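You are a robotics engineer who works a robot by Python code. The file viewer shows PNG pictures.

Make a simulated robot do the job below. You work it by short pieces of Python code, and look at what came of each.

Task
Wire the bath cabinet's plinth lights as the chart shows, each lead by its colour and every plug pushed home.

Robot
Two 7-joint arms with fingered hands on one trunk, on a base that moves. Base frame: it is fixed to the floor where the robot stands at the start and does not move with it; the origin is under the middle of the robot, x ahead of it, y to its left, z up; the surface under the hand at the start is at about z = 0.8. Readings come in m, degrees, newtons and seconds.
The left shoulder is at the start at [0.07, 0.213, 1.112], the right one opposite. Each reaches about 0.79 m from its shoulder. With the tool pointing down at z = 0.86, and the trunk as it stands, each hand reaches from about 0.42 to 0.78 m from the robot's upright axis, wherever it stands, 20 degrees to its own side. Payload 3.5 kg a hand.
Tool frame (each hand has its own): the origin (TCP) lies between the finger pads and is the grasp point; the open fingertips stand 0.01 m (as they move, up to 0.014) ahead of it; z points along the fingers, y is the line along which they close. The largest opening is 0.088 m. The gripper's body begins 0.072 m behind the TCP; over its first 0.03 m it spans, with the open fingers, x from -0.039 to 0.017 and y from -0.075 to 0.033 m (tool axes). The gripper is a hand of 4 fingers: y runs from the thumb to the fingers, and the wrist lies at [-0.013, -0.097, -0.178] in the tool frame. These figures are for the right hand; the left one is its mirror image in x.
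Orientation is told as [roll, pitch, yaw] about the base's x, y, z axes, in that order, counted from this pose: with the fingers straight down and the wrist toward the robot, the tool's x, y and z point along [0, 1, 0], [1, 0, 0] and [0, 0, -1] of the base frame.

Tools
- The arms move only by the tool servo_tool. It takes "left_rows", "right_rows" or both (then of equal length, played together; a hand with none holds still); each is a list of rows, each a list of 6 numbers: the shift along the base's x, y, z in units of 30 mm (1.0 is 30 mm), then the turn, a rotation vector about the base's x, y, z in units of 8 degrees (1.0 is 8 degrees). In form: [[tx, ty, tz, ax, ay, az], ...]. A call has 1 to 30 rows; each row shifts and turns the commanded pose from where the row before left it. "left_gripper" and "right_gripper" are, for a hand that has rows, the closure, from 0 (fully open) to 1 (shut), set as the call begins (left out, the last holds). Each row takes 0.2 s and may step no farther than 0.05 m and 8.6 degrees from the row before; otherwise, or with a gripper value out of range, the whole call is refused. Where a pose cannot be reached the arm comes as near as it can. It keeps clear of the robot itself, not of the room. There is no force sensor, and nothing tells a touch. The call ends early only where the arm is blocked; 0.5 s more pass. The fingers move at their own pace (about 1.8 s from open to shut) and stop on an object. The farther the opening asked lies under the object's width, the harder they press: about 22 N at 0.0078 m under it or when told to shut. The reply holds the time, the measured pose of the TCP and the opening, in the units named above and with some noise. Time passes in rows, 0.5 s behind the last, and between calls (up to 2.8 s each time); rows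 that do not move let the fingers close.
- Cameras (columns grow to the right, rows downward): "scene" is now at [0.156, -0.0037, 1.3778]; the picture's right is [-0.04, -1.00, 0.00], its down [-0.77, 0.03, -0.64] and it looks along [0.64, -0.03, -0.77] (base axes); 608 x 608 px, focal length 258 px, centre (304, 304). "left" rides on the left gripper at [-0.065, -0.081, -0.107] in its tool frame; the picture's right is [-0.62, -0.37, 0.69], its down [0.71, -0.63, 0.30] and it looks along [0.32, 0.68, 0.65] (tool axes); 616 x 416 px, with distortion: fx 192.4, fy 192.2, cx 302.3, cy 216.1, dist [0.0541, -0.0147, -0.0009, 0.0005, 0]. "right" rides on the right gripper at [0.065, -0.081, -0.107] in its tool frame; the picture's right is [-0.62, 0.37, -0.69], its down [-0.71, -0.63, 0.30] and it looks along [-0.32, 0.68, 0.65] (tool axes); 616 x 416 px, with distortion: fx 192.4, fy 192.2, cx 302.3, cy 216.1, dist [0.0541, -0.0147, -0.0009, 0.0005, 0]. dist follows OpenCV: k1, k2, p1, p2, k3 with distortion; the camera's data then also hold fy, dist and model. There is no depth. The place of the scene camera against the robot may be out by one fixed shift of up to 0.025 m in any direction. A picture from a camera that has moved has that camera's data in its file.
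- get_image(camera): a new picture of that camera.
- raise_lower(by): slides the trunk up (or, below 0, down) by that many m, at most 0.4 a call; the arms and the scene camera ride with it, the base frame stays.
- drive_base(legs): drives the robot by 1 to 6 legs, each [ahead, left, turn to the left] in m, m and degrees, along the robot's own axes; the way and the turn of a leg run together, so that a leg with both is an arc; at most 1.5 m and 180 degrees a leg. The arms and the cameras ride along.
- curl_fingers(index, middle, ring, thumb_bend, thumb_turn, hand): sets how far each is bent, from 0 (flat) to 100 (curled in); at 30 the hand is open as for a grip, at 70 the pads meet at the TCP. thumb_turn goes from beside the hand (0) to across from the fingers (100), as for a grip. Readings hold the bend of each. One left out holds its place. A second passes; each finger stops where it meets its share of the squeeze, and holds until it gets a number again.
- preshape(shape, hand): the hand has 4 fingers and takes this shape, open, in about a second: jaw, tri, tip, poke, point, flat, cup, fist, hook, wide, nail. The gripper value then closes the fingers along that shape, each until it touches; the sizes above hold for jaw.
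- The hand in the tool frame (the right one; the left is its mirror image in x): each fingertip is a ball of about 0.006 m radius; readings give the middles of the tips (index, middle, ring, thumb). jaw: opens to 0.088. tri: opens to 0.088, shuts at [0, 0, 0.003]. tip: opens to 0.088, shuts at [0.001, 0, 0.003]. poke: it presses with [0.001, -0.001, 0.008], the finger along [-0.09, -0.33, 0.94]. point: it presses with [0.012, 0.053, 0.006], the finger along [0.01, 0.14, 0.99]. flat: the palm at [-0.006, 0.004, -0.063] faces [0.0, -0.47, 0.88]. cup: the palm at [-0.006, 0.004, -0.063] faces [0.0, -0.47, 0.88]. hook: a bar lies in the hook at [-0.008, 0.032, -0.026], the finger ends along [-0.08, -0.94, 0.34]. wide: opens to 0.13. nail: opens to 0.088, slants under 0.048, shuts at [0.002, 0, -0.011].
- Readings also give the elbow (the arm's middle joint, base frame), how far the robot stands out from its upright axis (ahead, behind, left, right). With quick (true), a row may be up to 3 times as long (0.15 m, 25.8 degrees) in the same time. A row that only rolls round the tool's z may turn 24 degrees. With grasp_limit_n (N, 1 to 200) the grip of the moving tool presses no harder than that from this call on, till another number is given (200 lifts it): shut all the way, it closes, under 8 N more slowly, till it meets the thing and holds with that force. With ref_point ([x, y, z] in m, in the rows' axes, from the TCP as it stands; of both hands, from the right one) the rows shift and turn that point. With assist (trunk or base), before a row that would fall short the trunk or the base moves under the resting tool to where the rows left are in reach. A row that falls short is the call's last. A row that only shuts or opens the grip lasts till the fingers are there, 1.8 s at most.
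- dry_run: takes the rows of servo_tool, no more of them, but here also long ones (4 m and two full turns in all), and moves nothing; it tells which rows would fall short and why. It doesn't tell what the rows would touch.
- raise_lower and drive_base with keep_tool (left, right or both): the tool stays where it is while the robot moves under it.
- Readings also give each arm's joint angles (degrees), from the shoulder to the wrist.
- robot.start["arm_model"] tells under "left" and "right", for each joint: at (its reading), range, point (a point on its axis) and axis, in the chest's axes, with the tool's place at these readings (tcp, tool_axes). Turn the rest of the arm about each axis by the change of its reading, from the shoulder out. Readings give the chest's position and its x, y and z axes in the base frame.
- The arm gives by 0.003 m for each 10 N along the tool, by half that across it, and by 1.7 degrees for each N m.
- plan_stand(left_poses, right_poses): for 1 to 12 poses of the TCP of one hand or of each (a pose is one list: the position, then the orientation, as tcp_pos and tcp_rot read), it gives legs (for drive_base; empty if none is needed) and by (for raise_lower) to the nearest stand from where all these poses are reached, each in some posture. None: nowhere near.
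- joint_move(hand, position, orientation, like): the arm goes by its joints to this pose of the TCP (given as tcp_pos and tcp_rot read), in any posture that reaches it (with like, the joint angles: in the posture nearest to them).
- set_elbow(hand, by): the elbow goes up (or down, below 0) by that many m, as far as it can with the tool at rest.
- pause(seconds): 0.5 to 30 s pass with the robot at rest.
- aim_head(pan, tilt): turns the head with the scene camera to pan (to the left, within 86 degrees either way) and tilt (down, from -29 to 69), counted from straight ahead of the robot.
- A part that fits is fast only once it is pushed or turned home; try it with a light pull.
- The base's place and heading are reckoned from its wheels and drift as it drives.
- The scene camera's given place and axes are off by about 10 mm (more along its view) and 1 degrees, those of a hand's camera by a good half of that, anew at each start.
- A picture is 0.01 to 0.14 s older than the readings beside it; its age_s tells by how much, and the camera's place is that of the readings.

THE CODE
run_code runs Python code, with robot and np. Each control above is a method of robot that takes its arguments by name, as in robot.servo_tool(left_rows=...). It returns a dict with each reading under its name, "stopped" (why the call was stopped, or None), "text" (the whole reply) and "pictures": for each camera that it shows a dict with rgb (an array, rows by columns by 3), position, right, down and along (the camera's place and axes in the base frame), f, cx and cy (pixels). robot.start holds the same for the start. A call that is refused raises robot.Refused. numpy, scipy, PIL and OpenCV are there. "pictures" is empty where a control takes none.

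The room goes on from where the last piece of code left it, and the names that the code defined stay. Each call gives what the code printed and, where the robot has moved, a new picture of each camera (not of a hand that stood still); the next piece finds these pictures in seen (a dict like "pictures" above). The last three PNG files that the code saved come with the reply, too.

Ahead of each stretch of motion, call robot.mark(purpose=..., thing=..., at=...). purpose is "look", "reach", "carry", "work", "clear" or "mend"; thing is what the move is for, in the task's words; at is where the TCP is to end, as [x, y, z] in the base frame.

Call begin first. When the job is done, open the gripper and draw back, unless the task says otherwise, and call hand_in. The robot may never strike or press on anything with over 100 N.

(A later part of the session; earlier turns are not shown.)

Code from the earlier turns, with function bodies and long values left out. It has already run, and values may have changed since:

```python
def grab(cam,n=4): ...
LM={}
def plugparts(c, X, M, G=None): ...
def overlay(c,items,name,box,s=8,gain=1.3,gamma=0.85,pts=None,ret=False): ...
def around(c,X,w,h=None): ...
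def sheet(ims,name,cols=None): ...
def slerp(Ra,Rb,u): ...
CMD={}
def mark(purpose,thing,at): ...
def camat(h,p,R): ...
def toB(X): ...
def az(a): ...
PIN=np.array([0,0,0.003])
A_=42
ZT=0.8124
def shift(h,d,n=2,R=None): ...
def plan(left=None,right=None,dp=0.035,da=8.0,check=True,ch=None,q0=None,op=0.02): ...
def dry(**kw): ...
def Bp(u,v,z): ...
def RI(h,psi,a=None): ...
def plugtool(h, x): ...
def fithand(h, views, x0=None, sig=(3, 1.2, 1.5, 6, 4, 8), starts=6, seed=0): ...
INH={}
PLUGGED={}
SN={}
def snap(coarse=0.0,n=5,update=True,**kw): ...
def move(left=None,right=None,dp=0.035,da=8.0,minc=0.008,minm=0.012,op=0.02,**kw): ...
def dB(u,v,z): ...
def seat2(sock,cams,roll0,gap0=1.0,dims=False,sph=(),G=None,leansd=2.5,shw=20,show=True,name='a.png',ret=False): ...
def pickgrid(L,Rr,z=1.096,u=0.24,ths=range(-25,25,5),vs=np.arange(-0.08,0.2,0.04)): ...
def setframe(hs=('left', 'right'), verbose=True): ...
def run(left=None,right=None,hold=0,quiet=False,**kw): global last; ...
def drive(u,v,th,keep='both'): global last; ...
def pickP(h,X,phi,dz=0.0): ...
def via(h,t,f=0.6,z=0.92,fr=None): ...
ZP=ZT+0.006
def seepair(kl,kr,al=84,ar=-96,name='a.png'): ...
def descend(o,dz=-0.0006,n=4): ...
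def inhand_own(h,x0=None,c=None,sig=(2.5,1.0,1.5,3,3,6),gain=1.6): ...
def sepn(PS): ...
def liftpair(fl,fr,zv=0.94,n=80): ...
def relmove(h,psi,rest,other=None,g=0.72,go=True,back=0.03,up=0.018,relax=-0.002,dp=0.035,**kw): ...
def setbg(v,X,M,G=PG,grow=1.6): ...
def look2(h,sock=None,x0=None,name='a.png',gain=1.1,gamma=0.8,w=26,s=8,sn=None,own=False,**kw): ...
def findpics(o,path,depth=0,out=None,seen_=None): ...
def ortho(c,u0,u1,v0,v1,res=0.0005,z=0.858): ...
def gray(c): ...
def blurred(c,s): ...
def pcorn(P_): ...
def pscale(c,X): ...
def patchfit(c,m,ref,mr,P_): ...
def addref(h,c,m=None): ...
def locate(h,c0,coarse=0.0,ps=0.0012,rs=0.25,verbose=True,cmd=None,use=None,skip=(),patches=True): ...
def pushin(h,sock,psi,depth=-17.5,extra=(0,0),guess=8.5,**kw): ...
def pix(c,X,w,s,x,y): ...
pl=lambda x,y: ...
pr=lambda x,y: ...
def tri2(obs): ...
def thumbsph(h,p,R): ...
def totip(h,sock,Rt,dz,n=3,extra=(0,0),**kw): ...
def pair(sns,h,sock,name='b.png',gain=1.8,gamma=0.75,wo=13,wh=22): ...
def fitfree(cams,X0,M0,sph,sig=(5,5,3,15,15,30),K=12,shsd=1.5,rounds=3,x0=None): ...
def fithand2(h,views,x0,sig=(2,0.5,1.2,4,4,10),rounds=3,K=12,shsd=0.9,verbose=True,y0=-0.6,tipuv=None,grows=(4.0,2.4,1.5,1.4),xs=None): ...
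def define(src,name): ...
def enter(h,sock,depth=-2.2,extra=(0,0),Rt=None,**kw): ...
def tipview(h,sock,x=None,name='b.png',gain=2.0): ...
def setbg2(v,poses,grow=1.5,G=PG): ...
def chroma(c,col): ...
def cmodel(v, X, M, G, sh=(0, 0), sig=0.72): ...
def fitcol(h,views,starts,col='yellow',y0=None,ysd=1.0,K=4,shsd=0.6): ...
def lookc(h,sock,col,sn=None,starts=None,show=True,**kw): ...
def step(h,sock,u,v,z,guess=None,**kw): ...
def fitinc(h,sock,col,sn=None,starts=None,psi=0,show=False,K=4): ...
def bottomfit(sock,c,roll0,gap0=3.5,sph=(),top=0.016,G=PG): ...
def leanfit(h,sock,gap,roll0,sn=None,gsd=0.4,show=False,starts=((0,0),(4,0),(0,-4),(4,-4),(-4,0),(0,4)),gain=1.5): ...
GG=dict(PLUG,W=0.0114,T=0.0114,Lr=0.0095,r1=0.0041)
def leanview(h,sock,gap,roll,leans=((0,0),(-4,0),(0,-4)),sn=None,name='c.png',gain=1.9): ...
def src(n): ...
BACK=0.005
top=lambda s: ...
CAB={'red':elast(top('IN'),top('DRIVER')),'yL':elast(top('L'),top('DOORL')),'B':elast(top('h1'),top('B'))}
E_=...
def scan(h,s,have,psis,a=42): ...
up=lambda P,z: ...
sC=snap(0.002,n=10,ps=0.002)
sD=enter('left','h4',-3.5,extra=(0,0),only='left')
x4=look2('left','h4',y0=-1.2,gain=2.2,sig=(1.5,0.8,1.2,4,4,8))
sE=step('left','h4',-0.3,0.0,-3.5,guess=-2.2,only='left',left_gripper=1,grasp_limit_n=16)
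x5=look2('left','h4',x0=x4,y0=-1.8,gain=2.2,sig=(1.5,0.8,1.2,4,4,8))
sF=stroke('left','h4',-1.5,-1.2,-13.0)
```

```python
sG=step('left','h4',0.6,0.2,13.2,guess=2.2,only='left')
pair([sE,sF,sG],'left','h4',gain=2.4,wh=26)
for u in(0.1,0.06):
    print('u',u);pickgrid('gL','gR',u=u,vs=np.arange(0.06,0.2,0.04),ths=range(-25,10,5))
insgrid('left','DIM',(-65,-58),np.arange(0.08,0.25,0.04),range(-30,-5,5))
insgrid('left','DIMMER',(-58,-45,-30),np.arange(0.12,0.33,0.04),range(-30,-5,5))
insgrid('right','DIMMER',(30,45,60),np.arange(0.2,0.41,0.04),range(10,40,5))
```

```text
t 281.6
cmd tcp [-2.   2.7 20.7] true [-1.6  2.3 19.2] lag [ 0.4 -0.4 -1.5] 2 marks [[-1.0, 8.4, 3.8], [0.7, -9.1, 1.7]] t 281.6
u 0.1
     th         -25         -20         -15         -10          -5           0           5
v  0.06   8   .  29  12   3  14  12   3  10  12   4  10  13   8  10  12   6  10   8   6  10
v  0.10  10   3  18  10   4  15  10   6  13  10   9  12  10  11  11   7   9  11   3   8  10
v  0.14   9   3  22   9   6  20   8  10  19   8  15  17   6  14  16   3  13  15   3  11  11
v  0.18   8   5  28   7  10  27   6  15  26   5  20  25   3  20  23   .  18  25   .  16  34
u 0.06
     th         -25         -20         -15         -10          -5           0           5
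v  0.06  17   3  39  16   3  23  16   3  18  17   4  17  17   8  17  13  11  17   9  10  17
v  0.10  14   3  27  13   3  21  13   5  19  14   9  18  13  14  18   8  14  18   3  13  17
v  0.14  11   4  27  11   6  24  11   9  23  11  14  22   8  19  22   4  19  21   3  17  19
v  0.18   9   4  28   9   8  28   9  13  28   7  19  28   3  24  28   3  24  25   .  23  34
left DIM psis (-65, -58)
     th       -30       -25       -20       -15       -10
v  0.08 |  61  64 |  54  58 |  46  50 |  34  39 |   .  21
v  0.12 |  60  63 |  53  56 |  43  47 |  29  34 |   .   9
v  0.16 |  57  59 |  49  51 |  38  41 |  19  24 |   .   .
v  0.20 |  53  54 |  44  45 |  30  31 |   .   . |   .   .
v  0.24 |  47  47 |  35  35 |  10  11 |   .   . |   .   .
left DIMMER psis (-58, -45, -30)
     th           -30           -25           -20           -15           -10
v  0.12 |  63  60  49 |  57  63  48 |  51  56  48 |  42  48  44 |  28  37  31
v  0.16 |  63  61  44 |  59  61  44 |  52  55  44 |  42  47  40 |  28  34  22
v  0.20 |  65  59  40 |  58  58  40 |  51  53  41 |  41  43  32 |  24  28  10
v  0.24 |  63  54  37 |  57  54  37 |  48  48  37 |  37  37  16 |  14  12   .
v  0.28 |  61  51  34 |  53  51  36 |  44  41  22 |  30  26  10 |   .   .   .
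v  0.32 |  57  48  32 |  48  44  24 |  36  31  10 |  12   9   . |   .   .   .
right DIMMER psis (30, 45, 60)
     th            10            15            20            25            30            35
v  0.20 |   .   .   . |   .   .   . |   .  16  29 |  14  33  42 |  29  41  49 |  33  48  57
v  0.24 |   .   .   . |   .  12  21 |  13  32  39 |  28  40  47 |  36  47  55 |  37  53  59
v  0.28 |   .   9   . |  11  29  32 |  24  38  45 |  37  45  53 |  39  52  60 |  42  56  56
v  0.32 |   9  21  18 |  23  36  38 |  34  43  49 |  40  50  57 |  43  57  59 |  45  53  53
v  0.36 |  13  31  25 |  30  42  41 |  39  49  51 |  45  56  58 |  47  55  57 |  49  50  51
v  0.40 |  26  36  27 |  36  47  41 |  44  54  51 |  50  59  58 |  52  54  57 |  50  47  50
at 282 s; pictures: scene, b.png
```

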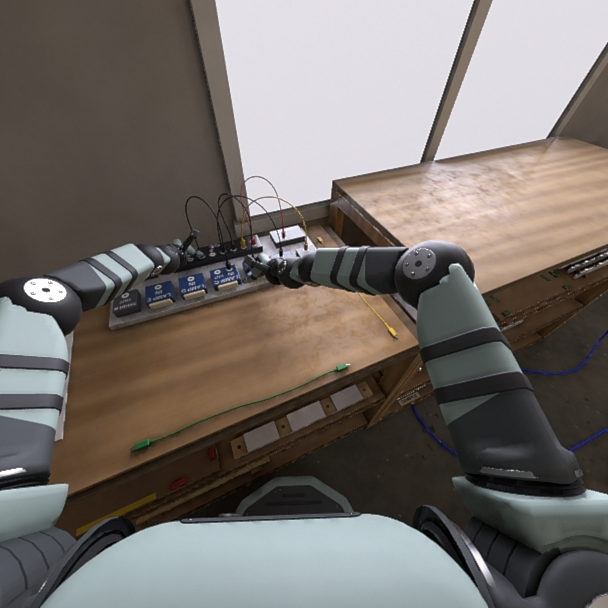

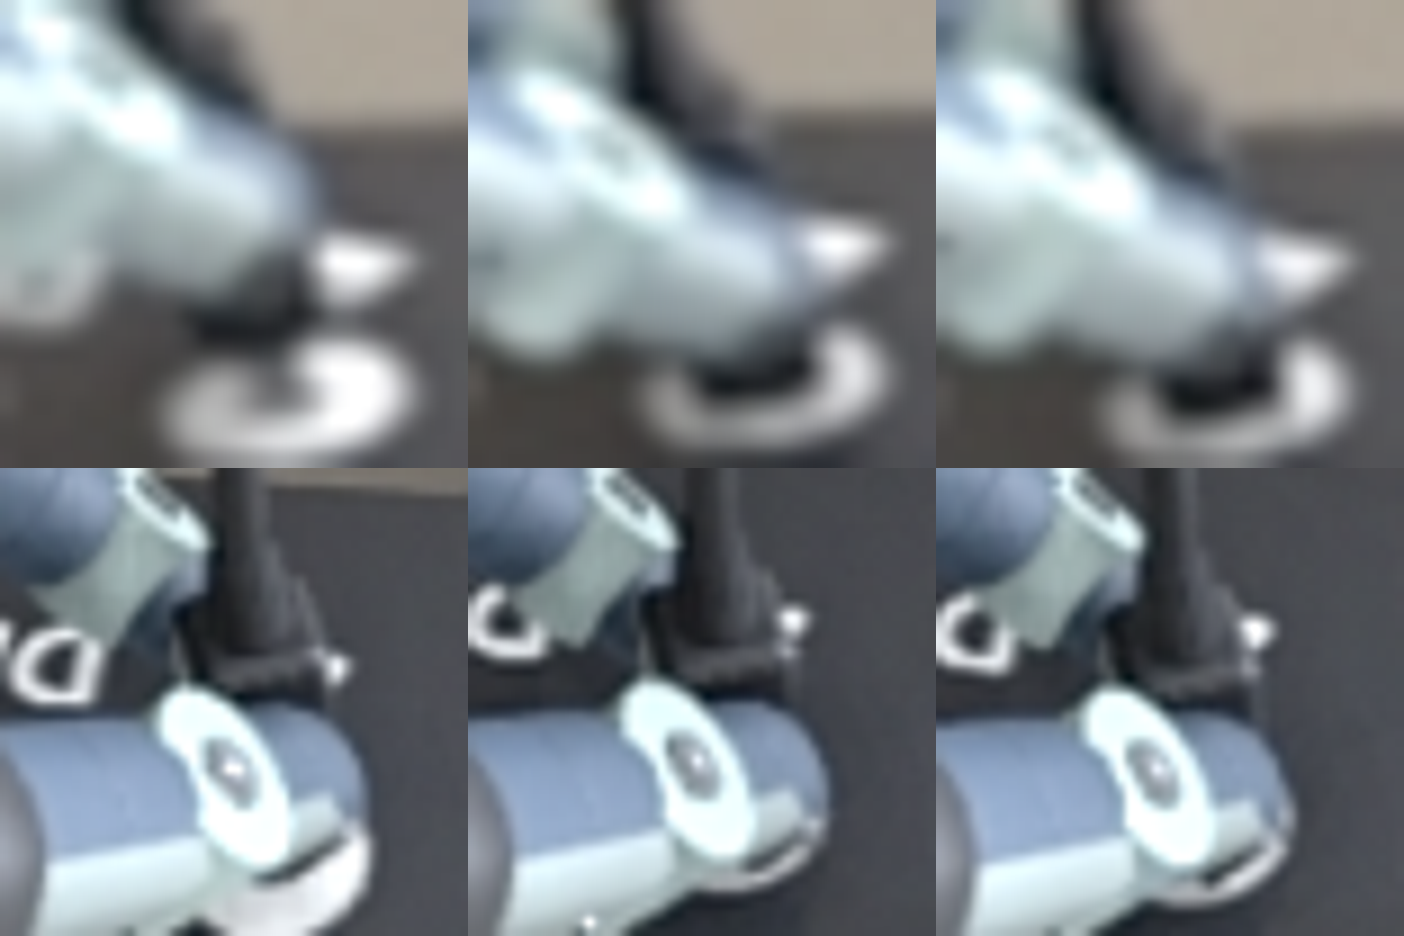

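```python
PLUGGED['h4']='black';CAB['Ci']=E_['Ci'];setframe()
goal=(0.07,0.13,-11,1.1)
tl=pickP('left',LM['gL'],84,0.022);tr=pickP('right',LM['gR'],-96,0.022)
cl=carried(up(tl,0.022),goal);cr=carried(up(tr,0.022),goal);print(toB(cl[0]),toB(cr[0]))
p,R=CMD['left']
wl=[(Bp(0.93,0.2,0.925),slerp(R,cl[1],0.35)),cl];wr=[via('right',cr,0.5,0.9),cr]
PS=relmove('left',-62,wl,other=wr,back=0.04,up=0.024,relax=-0.001,go=False)
ride(goal,{h:plan.Q[h][-1] for h in plan.Q})
```

```text
frame yaw -0.09 off at hands [[1.3, -4.2, 0.3], [1.8, -3.0, 0.3]] base [  0.242   0.125 -21.314   1.103]
[0.7731 0.1919 0.8646] [ 0.6933 -0.2311  0.8646]
left rows 15 ikerr [0.    0.001] clear (0.02, 'mods', 7, 1) end (0.054, 'table', 3) q [123, -4, 30, 115, 75, 12, 15] min [98, -4, 28, 51, 15, 9, 5] max [135, 40, 41, 116, 75, 20, 17]
right rows 15 ikerr [0.    0.001] clear (0.054, 'mods', 2, 1) end (0.054, 'table', 3) q [127, -18, 22, 105, 51, 15, -2] min [106, -18, 22, 70, 5, 5, -2] max [132, 1, 44, 105, 51, 15, 14]
left cables (0.01, 'Ci', 0, 1)
right cables (0.072, 'B', 4, 1)
mutual (0.02, 15)
every row is in reach
 ride left (0.042, 'table', 1, np.float64(0.88)) (0.213, 'Ci', 4) end B [0.577 0.293 0.864]
 ride right (0.042, 'table', 1, np.float64(0.75)) (0.245, 'yL', 4) end B [ 0.573 -0.138  0.864]
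at 282 s; pictures: scene
```

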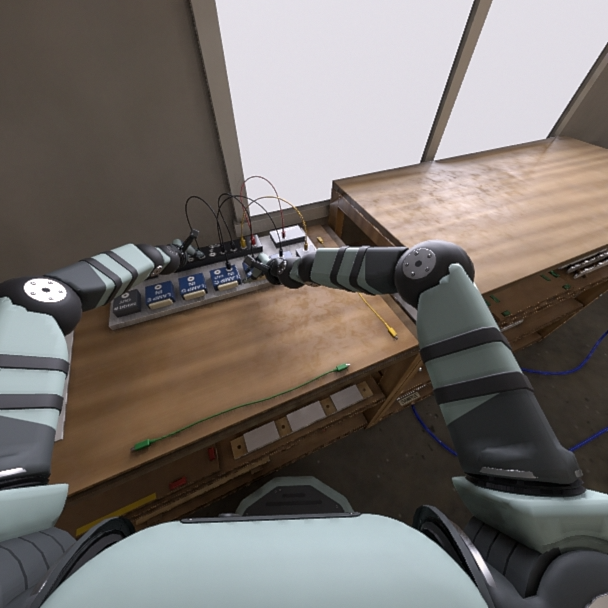

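```python
p,R=CMD['left']
mark('clear','black lead plug in hub socket 4',p-az(-62-6.4)*0.04+[0,0,0.024])
relmove('left',-62,[],back=0.04,up=0.024,relax=-0.001,only='left')
sH=snap(0.003,n=8,ps=0.003)
x=seat2('h4',[SN['left']['c'],SN['right']['c']],-70,1.0,name='c.png')
addref('left',sH['left']['c'],sH['left']['m']);addref('right',sH['right']['c'],sH['right']['m'])
p,R=CMD['left'];wl=[(Bp(0.92,0.19,0.925),slerp(R,cl[1],0.35)),cl]
mark('reach','green lead for DIMMER to hub DIM: its two plugs',tl[0])
ok=move(wl,wr,op=0.03,left_gripper=0.72,right_gripper=0.72)
if ok:
    drive(*goal[:3],keep=None)
    o=seepair('gL','gR')
```

```text
left rows 2 ikerr [0.    0.001] clear (0.023, 'mods', 7, 1) end (0.035, 'mods', 7) q [106, 33, 39, 65, 15, 13, 15] min [98, 24, 39, 51, 15, 9, 15] max [106, 33, 41, 65, 15, 13, 17]
left cables (0.013, 'Ci', 0, 1)
mutual (0.131, 0)
every row is in reach
left cmd B [1.0497 0.1382 0.9002] read-cmd [-1.6 -2.   1.5] rot [ 0.2  0.2 -0.1] tips [[-0.7, 19.5, 3.0], [0.3, -20.1, 2.0]] q [108, 33, 39, 67, 16, 14, 16]
right cmd B [ 0.8875 -0.0038  0.8987] read-cmd [0.3 0.1 0. ] rot [ 0.  -0.1 -0. ] tips [[0.3, 17.7, 3.1], [-1.4, -18.9, 1.8]] q [106, 1, 44, 71, 5, 9, 14]
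t 282.9
left loc d [-1.8 -1.4  1.5] [0.24 0.18 0.06] sd [0.2  0.12 0.17] E D h3 et h3t rms 0.06
right loc d [-0.2 -0.1  0.2] [ 0.02 -0.02  0.  ] sd [0.25 0.15 0.29] E D Co DIMMER R DIM h3 et dt cot cit dimmert dimt h3t cin-1 cin+1 dn-1 dn+1 en-1 en+1 dimmern-1 rms 0.09
h4 gap 0.27 lean u 1.9 v -0.5 roll -73 sd [0.1  0.28 0.11] shift [0.   0.05 0.59 0.04 0.02 0.73] {} cost 1161
left rows 13 ikerr [0.    0.001] clear (0.043, 'mods', 7, 1) end (0.054, 'table', 3) q [123, -4, 30, 115, 74, 12, 15] min [107, -4, 29, 66, 16, 12, 7] max [135, 38, 39, 117, 74, 21, 16]
right rows 13 ikerr [0.    0.001] clear (0.053, 'mods', 2, 1) end (0.054, 'table', 3) q [127, -18, 22, 105, 51, 15, -2] min [106, -18, 22, 70, 5, 5, -2] max [132, 1, 44, 105, 51, 15, 14]
left cables (0.047, 'Ci', 0, 1)
right cables (0.069, 'B', 2, 1)
mutual (0.02, 13)
every row is in reach
left cmd B [0.7731 0.1919 0.8646] read-cmd [1.7 2.3 0.7] rot [-0.1  0.5 -0.3] tips [[-0.4, 18.0, 3.1], [0.5, -19.0, 1.9]] q [125, -6, 27, 117, 70, 11, 15]
right cmd B [ 0.6933 -0.2311  0.8646] read-cmd [-0.4 -1.1 -0.6] rot [-0.1 -0.2  0.2] tips [[0.3, 17.7, 3.1], [-1.4, -18.9, 1.8]] q [125, -13, 27, 105, 57, 19, -5]
t 286.8
drive [-0.167 -0.043] 10.3 t 288.9 stopped None [  0.066   0.126 -11.414   1.102]
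  left moved [-181.3  120.8    0.3] [-0.1  0.6  9.7] q [125.4, -6.1, 26.8, 116.7, 69.7, 10.9, 15.1]
  right moved [-110.3  101.1   -0.6] [ 0.1  0.1 10.1] q [125.0, -12.8, 27.0, 104.9, 57.2, 18.3, -5.4]
plug B [0.581  0.2983 0.8184] moved [0.1 0.1 0. ] az 85.4 sd [0.05 0.06 0.01 0.15] roll -0.0 cost/px 1.82
plug B [ 0.5738 -0.1431  0.8184] moved [0.1 0.6 0. ] az -99.5 sd [0.03 0.04 0.01 0.09] roll -0.0 cost/px 2.66
at 289 s; pictures: scene, right, left, c.png, a.png
```

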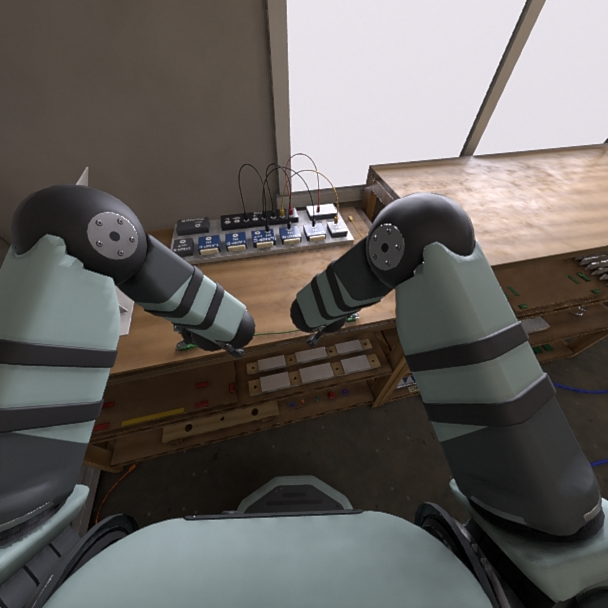

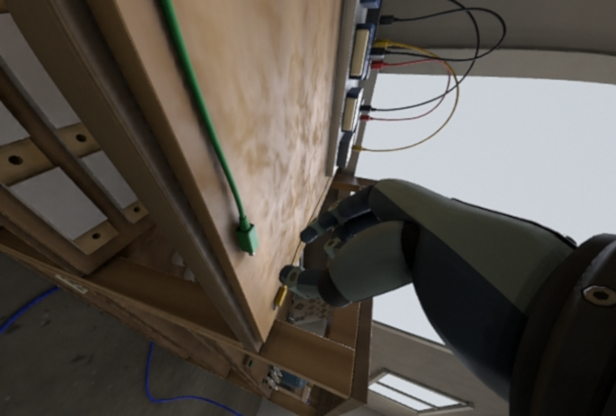

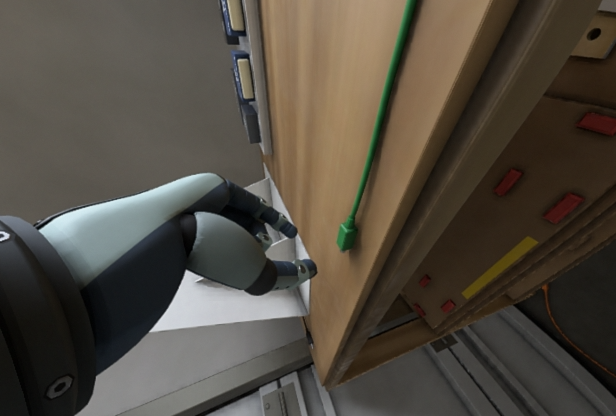

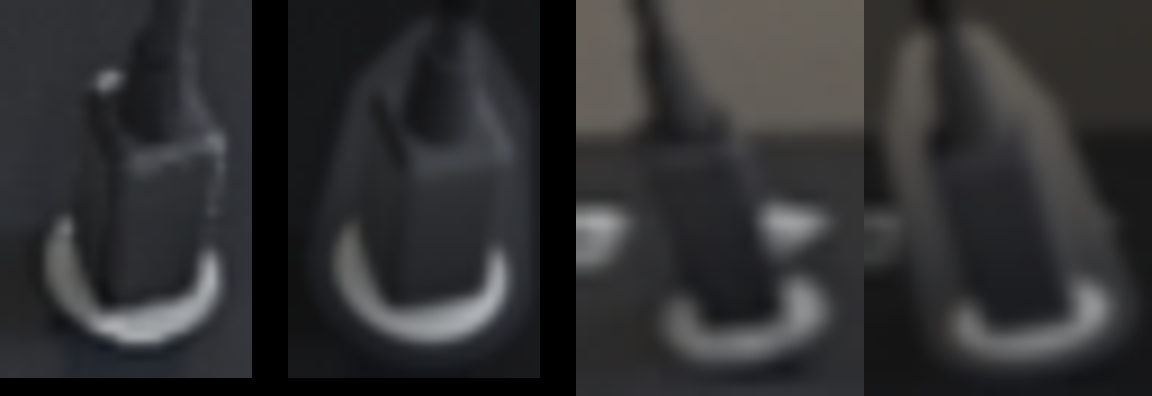

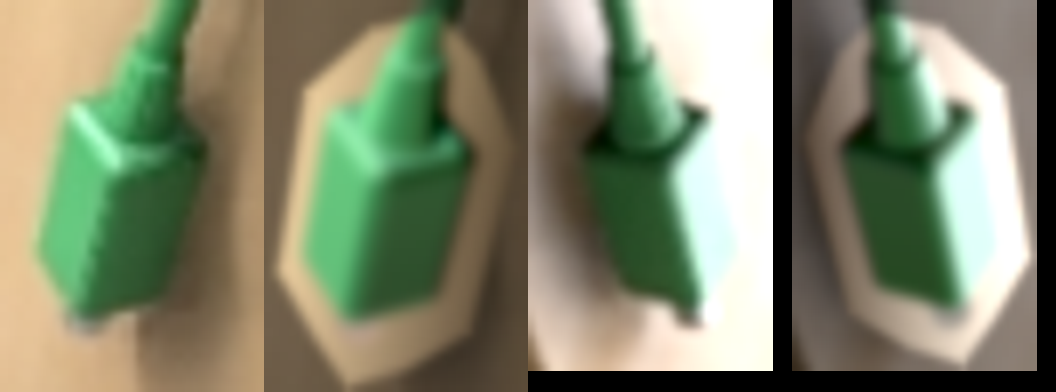

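```python
CMD['left']=(CMD['left'][0]+dB(-0.8,-1.5,0),CMD['left'][1]);CMD['right']=(CMD['right'][0]+dB(0,0.5,0),CMD['right'][1])
PS=descend(o,dz=-0.0008)
if dry(**PS):
    run(**PS);expect(o)
```

```text
left go [  2.5   1.  -45.1]
right go [  1.7   6.3 -44.2]
every row is in reach
left cmd B [0.5811 0.2913 0.8198] read-cmd [0.  1.6 0.5] rot [ 0.1 -0.2  0. ] tips [[-0.4, 18.0, 3.1], [2.4, -19.4, 1.1]] q [116, -9, 24, 110, 70, 13, 19]
right cmd B [ 0.5741 -0.1361  0.8198] read-cmd [ 0.5 -1.  -0.6] rot [-0.   0.   0.1] tips [[0.3, 17.7, 3.1], [-1.4, -18.9, 1.8]] q [113, -12, 30, 96, 66, 21, -5]
t 290.3
left read-cmd B [-0.1  1.6  0.5]
right read-cmd B [ 0.6 -0.9 -0.6]
at 290 s; pictures: scene, right, left, a.png
```

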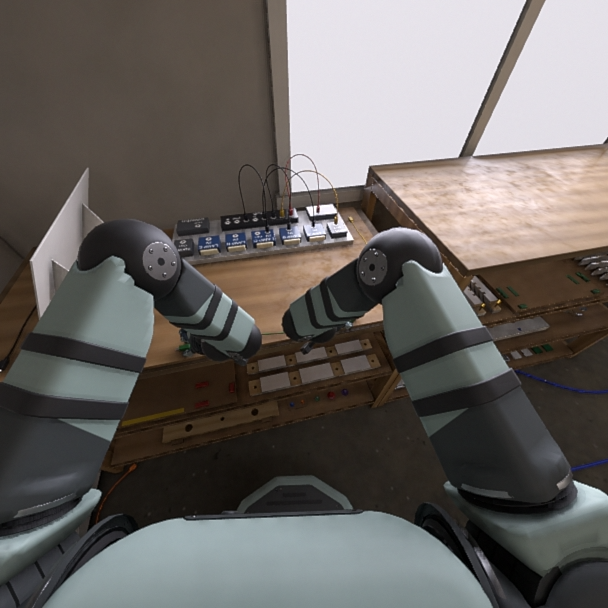

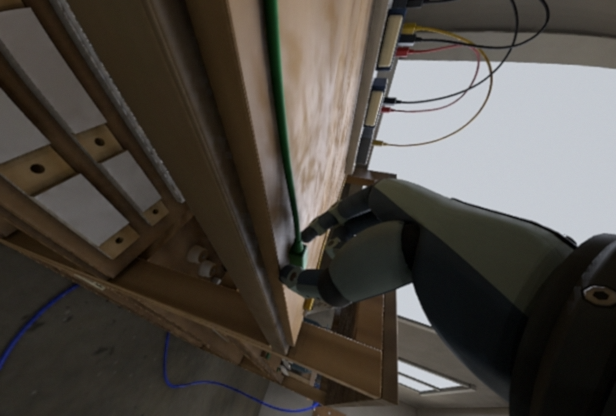

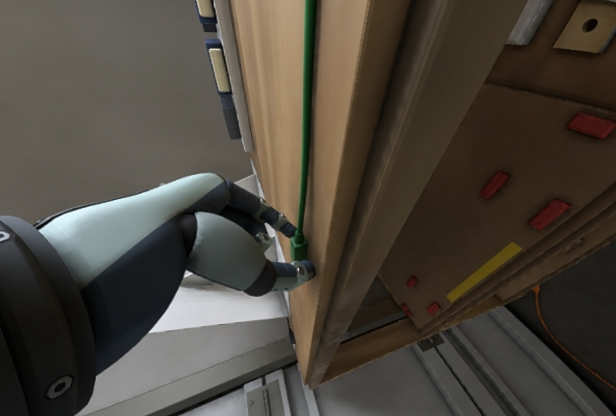

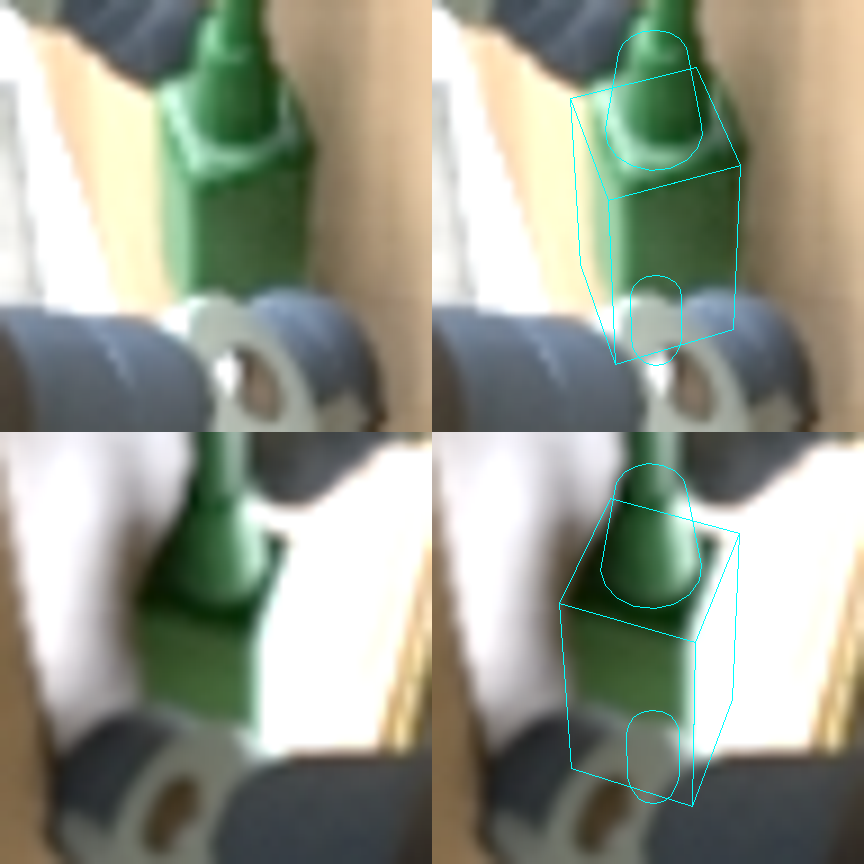

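```python
run(left=shift('left',dB(0,-2.1,0),1),right=shift('right',dB(0,1.8,0),1),quiet=True)
run(hold=3,left_gripper=1,right_gripper=1,grasp_limit_n=10)
ims=[]
for h in('left','right'):
    x,im=inhand_own(h,gain=1.8);INH[h]=x;ims.append(im)
sheet(ims,'a.png',2)
goal=(0.24,0.14,-21,1.1)
fl=carried((Bp(0.99,0.19,0.925),RI('left',-62)),goal);fr=carried((Bp(0.885,0.02,0.91),RI('right',64)),goal);print(toB(fl[0]),toB(fr[0]))
kw=liftpair(fl,fr);PS=plan(**kw,op=0.012);dry(**PS);ride(goal,{h:plan.Q[h][-1] for h in plan.Q})
```

```text
t 291.0
left cmd B [0.5811 0.2892 0.8198] read-cmd [0.1 2.  0.4] rot [ 0.  -0.2 -0. ] tips [[-0.2, 10.0, 3.1], [2.4, -8.7, 2.1]] q [116, -9, 24, 110, 70, 12, 19]
right cmd B [ 0.5741 -0.1343  0.8198] read-cmd [ 0.  -2.7  3.6] rot [-0.4 -0.3  0. ] tips [[3.6, 3.0, 2.5], [-1.0, -16.3, 3.0]] q [114, -12, 31, 96, 66, 21, -4]
t 292.7
left [ 3.  -0.1 -0.3 38.9  0.2 -3.2] -241
right [ 4.2 -0.5  1.  43.5  0.5  1.6] -173
[0.7971 0.3004 0.925 ] [0.7219 0.1153 0.91  ]
left rows 14 ikerr [0.    0.001] clear (0.026, 'table', 3, 1) end (0.076, 'chart', 22) q [121, 42, 29, 87, 13, 20, 19] min [116, -9, 24, 87, 13, 12, 17] max [138, 42, 29, 120, 70, 23, 24]
right rows 14 ikerr [0.    0.001] clear (0.026, 'table', 3, 1) end (0.087, 'table', 7) q [101, 6, 58, 70, 14, 10, 3] min [101, -12, 31, 70, 14, 9, -8] max [126, 16, 58, 104, 66, 21, 3]
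left cables (0.313, 'Ci', 1, 14)
right cables (0.231, 'Ci', 4, 14)
mutual (0.002, 0)
every row is in reach
 ride left (0.056, 'mods', 7, np.float64(0.88)) (0.105, 'Ci', 0) end B [0.987 0.187 0.923]
 ride right (0.048, 'mods', 0, np.float64(1.0)) (0.074, 'Ci', 0) end B [0.882 0.017 0.908]
at 293 s; pictures: scene, right, left, a.png
```

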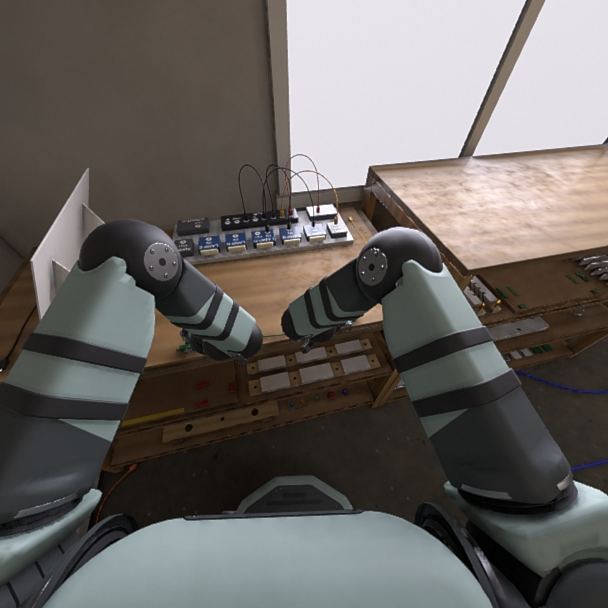

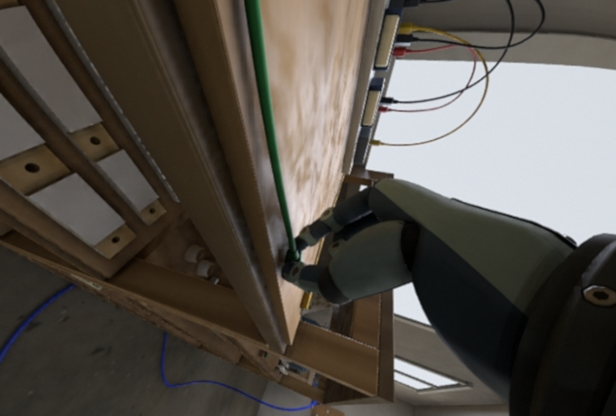

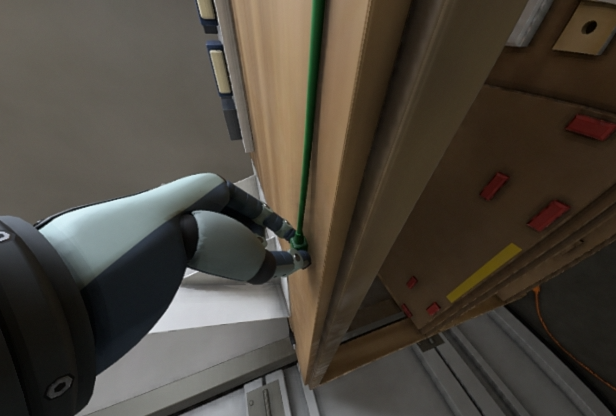

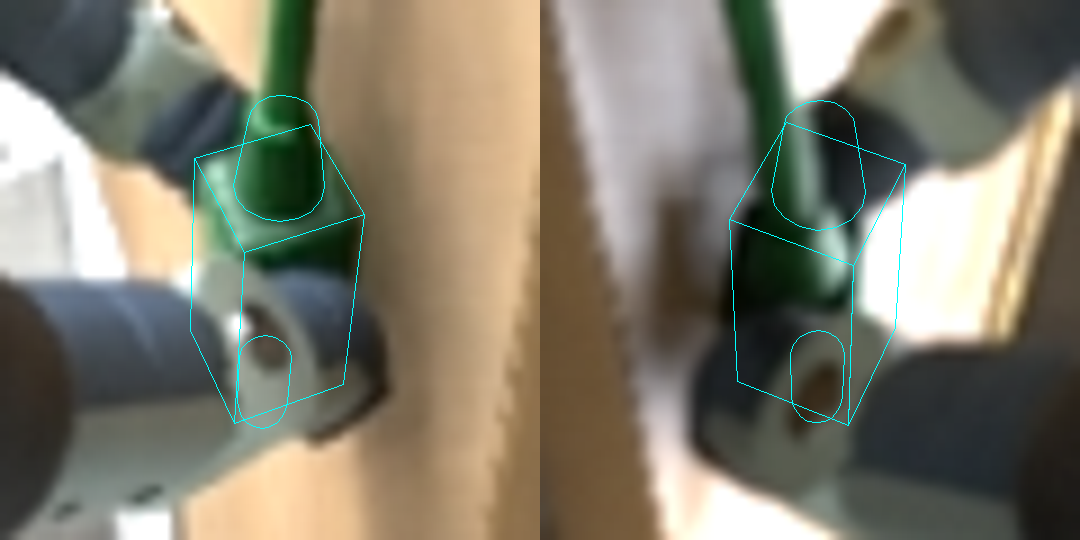

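```python
g=grab('right',12);c=camat('right',np.zeros(3),np.eye(3));c['rgb']=g['rgb']
ims=[overlay(c,[],'',around(c,PIN,45),7,gain=2.6,gamma=0.7,ret=True)]
for x0 in([5,-6,1,42,0,0],[5,-6,1,42,10,0],[5,-6,1,42,-10,0]):
    x,sc=fithand('right',[c],x0=np.array(x0,float),sig=(3,1.0,2,4,8,10),starts=6);print(x.round(1),round(sc))
    ims.append(overlay(c,[plugparts(c,*plugtool('right',x),GG)],'',around(c,PIN,26),12,gain=2.6,gamma=0.7,ret=True))
sheet(ims,'a.png',2);print(last['right_fingertips'],last['right_bend'],last['right_width'])
```

```text
[  3.7  -6.2   0.6  43.6   5.1 -15.7] -281
[  2.7  -7.    0.2  42.1   2.8 -15.5] -274
[  5.3  -6.7   0.7  41.9  -7.6 -13.8] -267
[[0.0036, 0.003, 0.0025], [-0.0067, -0.0031, -0.0415], [-0.0209, -0.0055, -0.0496], [-0.001, -0.0163, 0.003]] [71.0, 95.0, 97.0, 61.0, 100.0] 0.0083
at 293 s; pictures: a.png
```

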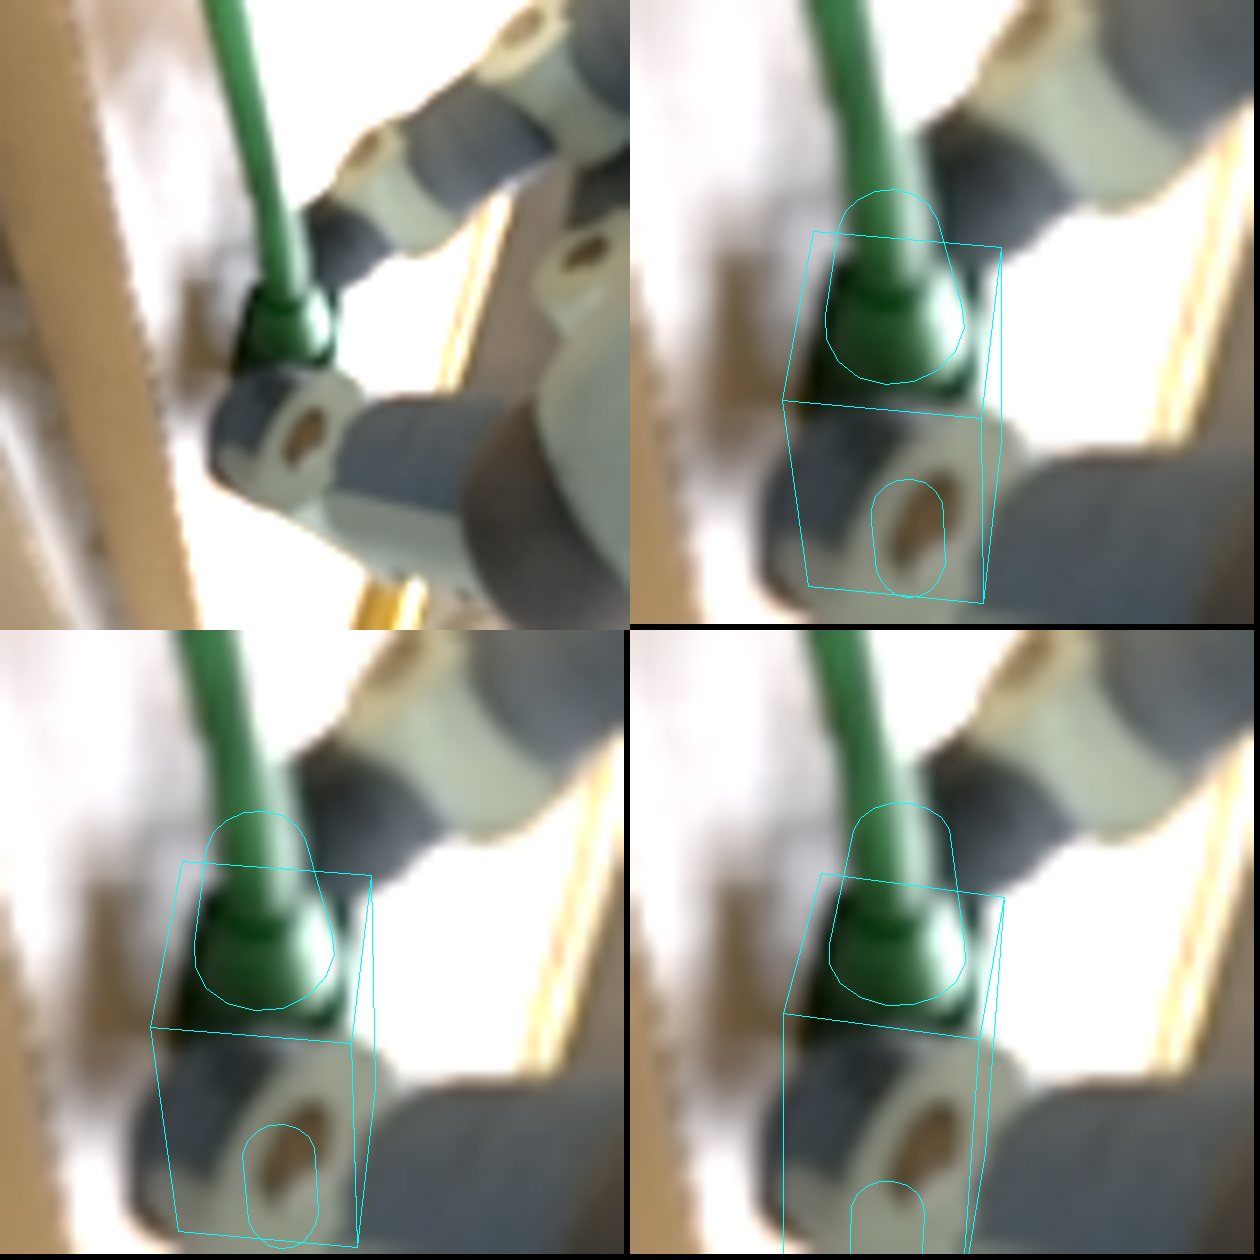

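```python
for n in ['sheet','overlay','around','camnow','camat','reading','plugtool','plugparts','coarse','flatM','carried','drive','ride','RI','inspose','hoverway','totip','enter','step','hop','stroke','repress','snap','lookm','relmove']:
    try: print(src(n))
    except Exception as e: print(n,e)
from PIL import Image
for h,nm in(('left','a.png'),('right','b.png'),('scene','c.png')):
    c=grab(h,4);im=np.clip(c['rgb'],0,255).astype(np.uint8);Image.fromarray(im).resize((im.shape[1]*2,im.shape[0]*2),Image.BICUBIC).save(nm)
print(o,A_,BACK,PIN,ZT,ZP)
```

```text
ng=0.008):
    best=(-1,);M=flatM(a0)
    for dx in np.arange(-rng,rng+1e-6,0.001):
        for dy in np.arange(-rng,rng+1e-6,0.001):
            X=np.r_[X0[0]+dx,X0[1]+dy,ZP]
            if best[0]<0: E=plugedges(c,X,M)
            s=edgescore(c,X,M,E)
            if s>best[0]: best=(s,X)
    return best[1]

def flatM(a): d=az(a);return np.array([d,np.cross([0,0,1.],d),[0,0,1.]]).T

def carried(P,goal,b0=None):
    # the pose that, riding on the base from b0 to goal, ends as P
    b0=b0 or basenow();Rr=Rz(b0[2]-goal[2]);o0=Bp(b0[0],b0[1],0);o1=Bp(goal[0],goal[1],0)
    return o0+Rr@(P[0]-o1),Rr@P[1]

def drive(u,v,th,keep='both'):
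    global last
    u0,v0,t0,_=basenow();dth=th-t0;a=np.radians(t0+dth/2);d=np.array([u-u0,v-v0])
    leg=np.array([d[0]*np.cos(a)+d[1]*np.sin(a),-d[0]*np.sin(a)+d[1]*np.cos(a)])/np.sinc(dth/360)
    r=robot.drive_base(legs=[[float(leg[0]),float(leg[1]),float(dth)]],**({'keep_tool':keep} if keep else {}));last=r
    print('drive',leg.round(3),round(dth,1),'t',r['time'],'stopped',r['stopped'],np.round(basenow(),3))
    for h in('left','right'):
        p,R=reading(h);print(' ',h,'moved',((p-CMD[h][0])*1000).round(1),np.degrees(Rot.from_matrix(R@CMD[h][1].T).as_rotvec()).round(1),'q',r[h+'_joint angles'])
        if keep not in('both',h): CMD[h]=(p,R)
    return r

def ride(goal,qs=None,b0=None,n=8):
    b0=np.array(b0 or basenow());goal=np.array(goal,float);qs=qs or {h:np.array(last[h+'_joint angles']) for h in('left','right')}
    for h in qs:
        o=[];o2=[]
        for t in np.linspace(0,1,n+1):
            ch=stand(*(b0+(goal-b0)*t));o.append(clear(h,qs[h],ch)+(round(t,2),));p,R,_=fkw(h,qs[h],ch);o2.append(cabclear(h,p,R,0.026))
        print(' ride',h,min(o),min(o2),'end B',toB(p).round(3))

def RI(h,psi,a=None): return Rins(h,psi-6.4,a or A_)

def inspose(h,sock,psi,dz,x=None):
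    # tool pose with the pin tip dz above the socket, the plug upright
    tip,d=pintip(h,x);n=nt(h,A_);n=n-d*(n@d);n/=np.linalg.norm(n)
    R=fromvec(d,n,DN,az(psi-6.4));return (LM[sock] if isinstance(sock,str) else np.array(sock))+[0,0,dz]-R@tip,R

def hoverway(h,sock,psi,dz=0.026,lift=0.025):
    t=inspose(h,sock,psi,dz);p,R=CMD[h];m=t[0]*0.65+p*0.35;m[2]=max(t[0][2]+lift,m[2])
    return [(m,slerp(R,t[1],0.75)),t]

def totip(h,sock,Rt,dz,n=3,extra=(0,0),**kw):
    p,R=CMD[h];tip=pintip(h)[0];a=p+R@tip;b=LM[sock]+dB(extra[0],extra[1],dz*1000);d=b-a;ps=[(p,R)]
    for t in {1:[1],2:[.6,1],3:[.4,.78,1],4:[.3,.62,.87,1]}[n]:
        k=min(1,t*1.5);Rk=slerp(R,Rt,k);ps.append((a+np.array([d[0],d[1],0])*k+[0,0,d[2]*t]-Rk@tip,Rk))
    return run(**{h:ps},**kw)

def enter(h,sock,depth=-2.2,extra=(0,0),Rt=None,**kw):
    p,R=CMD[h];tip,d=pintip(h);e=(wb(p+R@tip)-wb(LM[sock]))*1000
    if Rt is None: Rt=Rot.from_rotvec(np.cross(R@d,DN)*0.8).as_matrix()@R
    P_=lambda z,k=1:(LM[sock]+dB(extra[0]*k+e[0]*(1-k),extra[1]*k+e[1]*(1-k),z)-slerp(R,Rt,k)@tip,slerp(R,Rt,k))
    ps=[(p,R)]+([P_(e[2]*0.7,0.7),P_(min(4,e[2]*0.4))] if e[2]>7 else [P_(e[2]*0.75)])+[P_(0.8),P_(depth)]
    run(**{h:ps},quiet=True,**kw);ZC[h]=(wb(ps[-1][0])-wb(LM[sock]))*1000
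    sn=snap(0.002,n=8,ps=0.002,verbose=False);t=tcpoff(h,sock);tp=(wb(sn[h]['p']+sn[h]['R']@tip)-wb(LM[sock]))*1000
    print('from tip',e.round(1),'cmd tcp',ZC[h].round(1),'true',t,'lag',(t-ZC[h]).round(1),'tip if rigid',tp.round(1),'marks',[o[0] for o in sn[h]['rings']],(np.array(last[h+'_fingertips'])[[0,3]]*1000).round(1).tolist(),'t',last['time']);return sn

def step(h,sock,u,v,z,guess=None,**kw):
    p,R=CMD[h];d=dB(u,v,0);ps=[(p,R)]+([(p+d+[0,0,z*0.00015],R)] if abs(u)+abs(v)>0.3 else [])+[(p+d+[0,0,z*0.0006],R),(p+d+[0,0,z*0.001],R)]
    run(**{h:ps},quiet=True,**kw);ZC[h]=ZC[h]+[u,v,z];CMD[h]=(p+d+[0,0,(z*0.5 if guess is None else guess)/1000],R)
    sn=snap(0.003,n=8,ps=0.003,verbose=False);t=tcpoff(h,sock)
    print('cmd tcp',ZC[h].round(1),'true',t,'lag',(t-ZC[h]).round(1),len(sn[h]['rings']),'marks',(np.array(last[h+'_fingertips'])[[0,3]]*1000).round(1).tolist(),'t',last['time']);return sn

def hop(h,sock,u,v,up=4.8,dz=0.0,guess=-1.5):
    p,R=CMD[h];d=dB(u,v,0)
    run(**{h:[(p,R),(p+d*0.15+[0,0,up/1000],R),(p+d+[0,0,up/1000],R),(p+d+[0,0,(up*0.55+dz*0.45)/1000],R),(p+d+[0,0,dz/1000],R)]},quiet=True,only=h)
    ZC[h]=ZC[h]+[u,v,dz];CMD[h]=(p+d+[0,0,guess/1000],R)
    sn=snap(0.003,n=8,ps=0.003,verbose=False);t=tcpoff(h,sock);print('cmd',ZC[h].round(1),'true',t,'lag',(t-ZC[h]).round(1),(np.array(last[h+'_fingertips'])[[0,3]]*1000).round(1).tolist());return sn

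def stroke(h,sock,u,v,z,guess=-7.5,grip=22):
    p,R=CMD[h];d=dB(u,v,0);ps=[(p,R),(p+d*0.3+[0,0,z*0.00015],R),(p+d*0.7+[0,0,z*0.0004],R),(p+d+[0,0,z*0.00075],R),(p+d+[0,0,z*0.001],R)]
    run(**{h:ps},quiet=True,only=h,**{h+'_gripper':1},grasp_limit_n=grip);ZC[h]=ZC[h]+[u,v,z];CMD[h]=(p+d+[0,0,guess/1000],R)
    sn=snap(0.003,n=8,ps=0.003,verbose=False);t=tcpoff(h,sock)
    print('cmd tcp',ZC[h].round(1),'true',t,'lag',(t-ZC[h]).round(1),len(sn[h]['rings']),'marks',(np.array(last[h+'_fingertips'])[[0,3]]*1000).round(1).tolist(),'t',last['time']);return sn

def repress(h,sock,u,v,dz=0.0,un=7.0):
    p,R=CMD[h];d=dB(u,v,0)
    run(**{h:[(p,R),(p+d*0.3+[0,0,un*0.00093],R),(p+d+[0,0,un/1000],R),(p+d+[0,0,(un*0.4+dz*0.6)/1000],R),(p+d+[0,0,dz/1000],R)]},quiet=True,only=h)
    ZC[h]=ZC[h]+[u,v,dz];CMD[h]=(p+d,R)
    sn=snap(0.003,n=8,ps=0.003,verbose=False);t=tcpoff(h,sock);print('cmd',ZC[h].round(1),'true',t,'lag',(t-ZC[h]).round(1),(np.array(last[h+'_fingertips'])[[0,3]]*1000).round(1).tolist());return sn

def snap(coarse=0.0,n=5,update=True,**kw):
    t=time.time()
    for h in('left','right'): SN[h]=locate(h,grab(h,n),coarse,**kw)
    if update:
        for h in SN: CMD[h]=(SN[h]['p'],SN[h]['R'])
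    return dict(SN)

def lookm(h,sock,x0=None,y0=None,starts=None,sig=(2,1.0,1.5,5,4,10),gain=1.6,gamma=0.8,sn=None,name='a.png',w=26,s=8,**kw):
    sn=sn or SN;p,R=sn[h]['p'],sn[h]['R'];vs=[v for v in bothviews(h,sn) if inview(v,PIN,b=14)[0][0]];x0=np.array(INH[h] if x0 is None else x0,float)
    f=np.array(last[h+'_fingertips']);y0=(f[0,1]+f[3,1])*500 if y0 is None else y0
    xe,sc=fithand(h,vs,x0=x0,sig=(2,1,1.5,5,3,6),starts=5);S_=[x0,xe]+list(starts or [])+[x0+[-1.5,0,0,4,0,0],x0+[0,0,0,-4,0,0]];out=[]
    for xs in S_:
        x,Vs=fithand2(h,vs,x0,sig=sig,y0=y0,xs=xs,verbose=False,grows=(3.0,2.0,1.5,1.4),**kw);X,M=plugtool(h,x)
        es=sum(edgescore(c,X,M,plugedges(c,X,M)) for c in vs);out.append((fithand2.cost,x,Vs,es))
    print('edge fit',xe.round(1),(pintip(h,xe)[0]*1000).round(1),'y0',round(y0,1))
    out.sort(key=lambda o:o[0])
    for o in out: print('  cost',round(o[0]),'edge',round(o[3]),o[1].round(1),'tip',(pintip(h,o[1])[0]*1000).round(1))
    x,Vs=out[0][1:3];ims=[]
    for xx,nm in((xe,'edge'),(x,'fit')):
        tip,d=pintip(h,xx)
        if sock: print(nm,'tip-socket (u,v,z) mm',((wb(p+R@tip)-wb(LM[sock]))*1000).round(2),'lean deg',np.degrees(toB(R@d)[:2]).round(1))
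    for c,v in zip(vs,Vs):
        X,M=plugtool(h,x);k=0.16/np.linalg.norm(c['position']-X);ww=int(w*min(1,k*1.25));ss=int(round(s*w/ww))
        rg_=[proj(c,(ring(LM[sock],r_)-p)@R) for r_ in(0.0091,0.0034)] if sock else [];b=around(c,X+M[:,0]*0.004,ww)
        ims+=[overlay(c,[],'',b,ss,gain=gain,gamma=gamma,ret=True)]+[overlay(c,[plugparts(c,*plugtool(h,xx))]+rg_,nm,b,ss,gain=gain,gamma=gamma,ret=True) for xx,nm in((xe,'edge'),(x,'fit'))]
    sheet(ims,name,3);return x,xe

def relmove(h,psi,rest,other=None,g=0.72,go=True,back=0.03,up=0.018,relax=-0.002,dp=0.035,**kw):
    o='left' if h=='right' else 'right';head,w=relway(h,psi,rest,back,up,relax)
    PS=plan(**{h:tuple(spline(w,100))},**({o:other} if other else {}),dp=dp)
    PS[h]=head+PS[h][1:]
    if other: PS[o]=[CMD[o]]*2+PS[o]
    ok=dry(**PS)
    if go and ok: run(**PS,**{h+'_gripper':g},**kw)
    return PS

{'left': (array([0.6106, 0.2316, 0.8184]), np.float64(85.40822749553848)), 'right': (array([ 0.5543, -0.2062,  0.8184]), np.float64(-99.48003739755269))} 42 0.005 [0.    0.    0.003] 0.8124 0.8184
at 293 s; pictures: a.png, b.png, c.png
```

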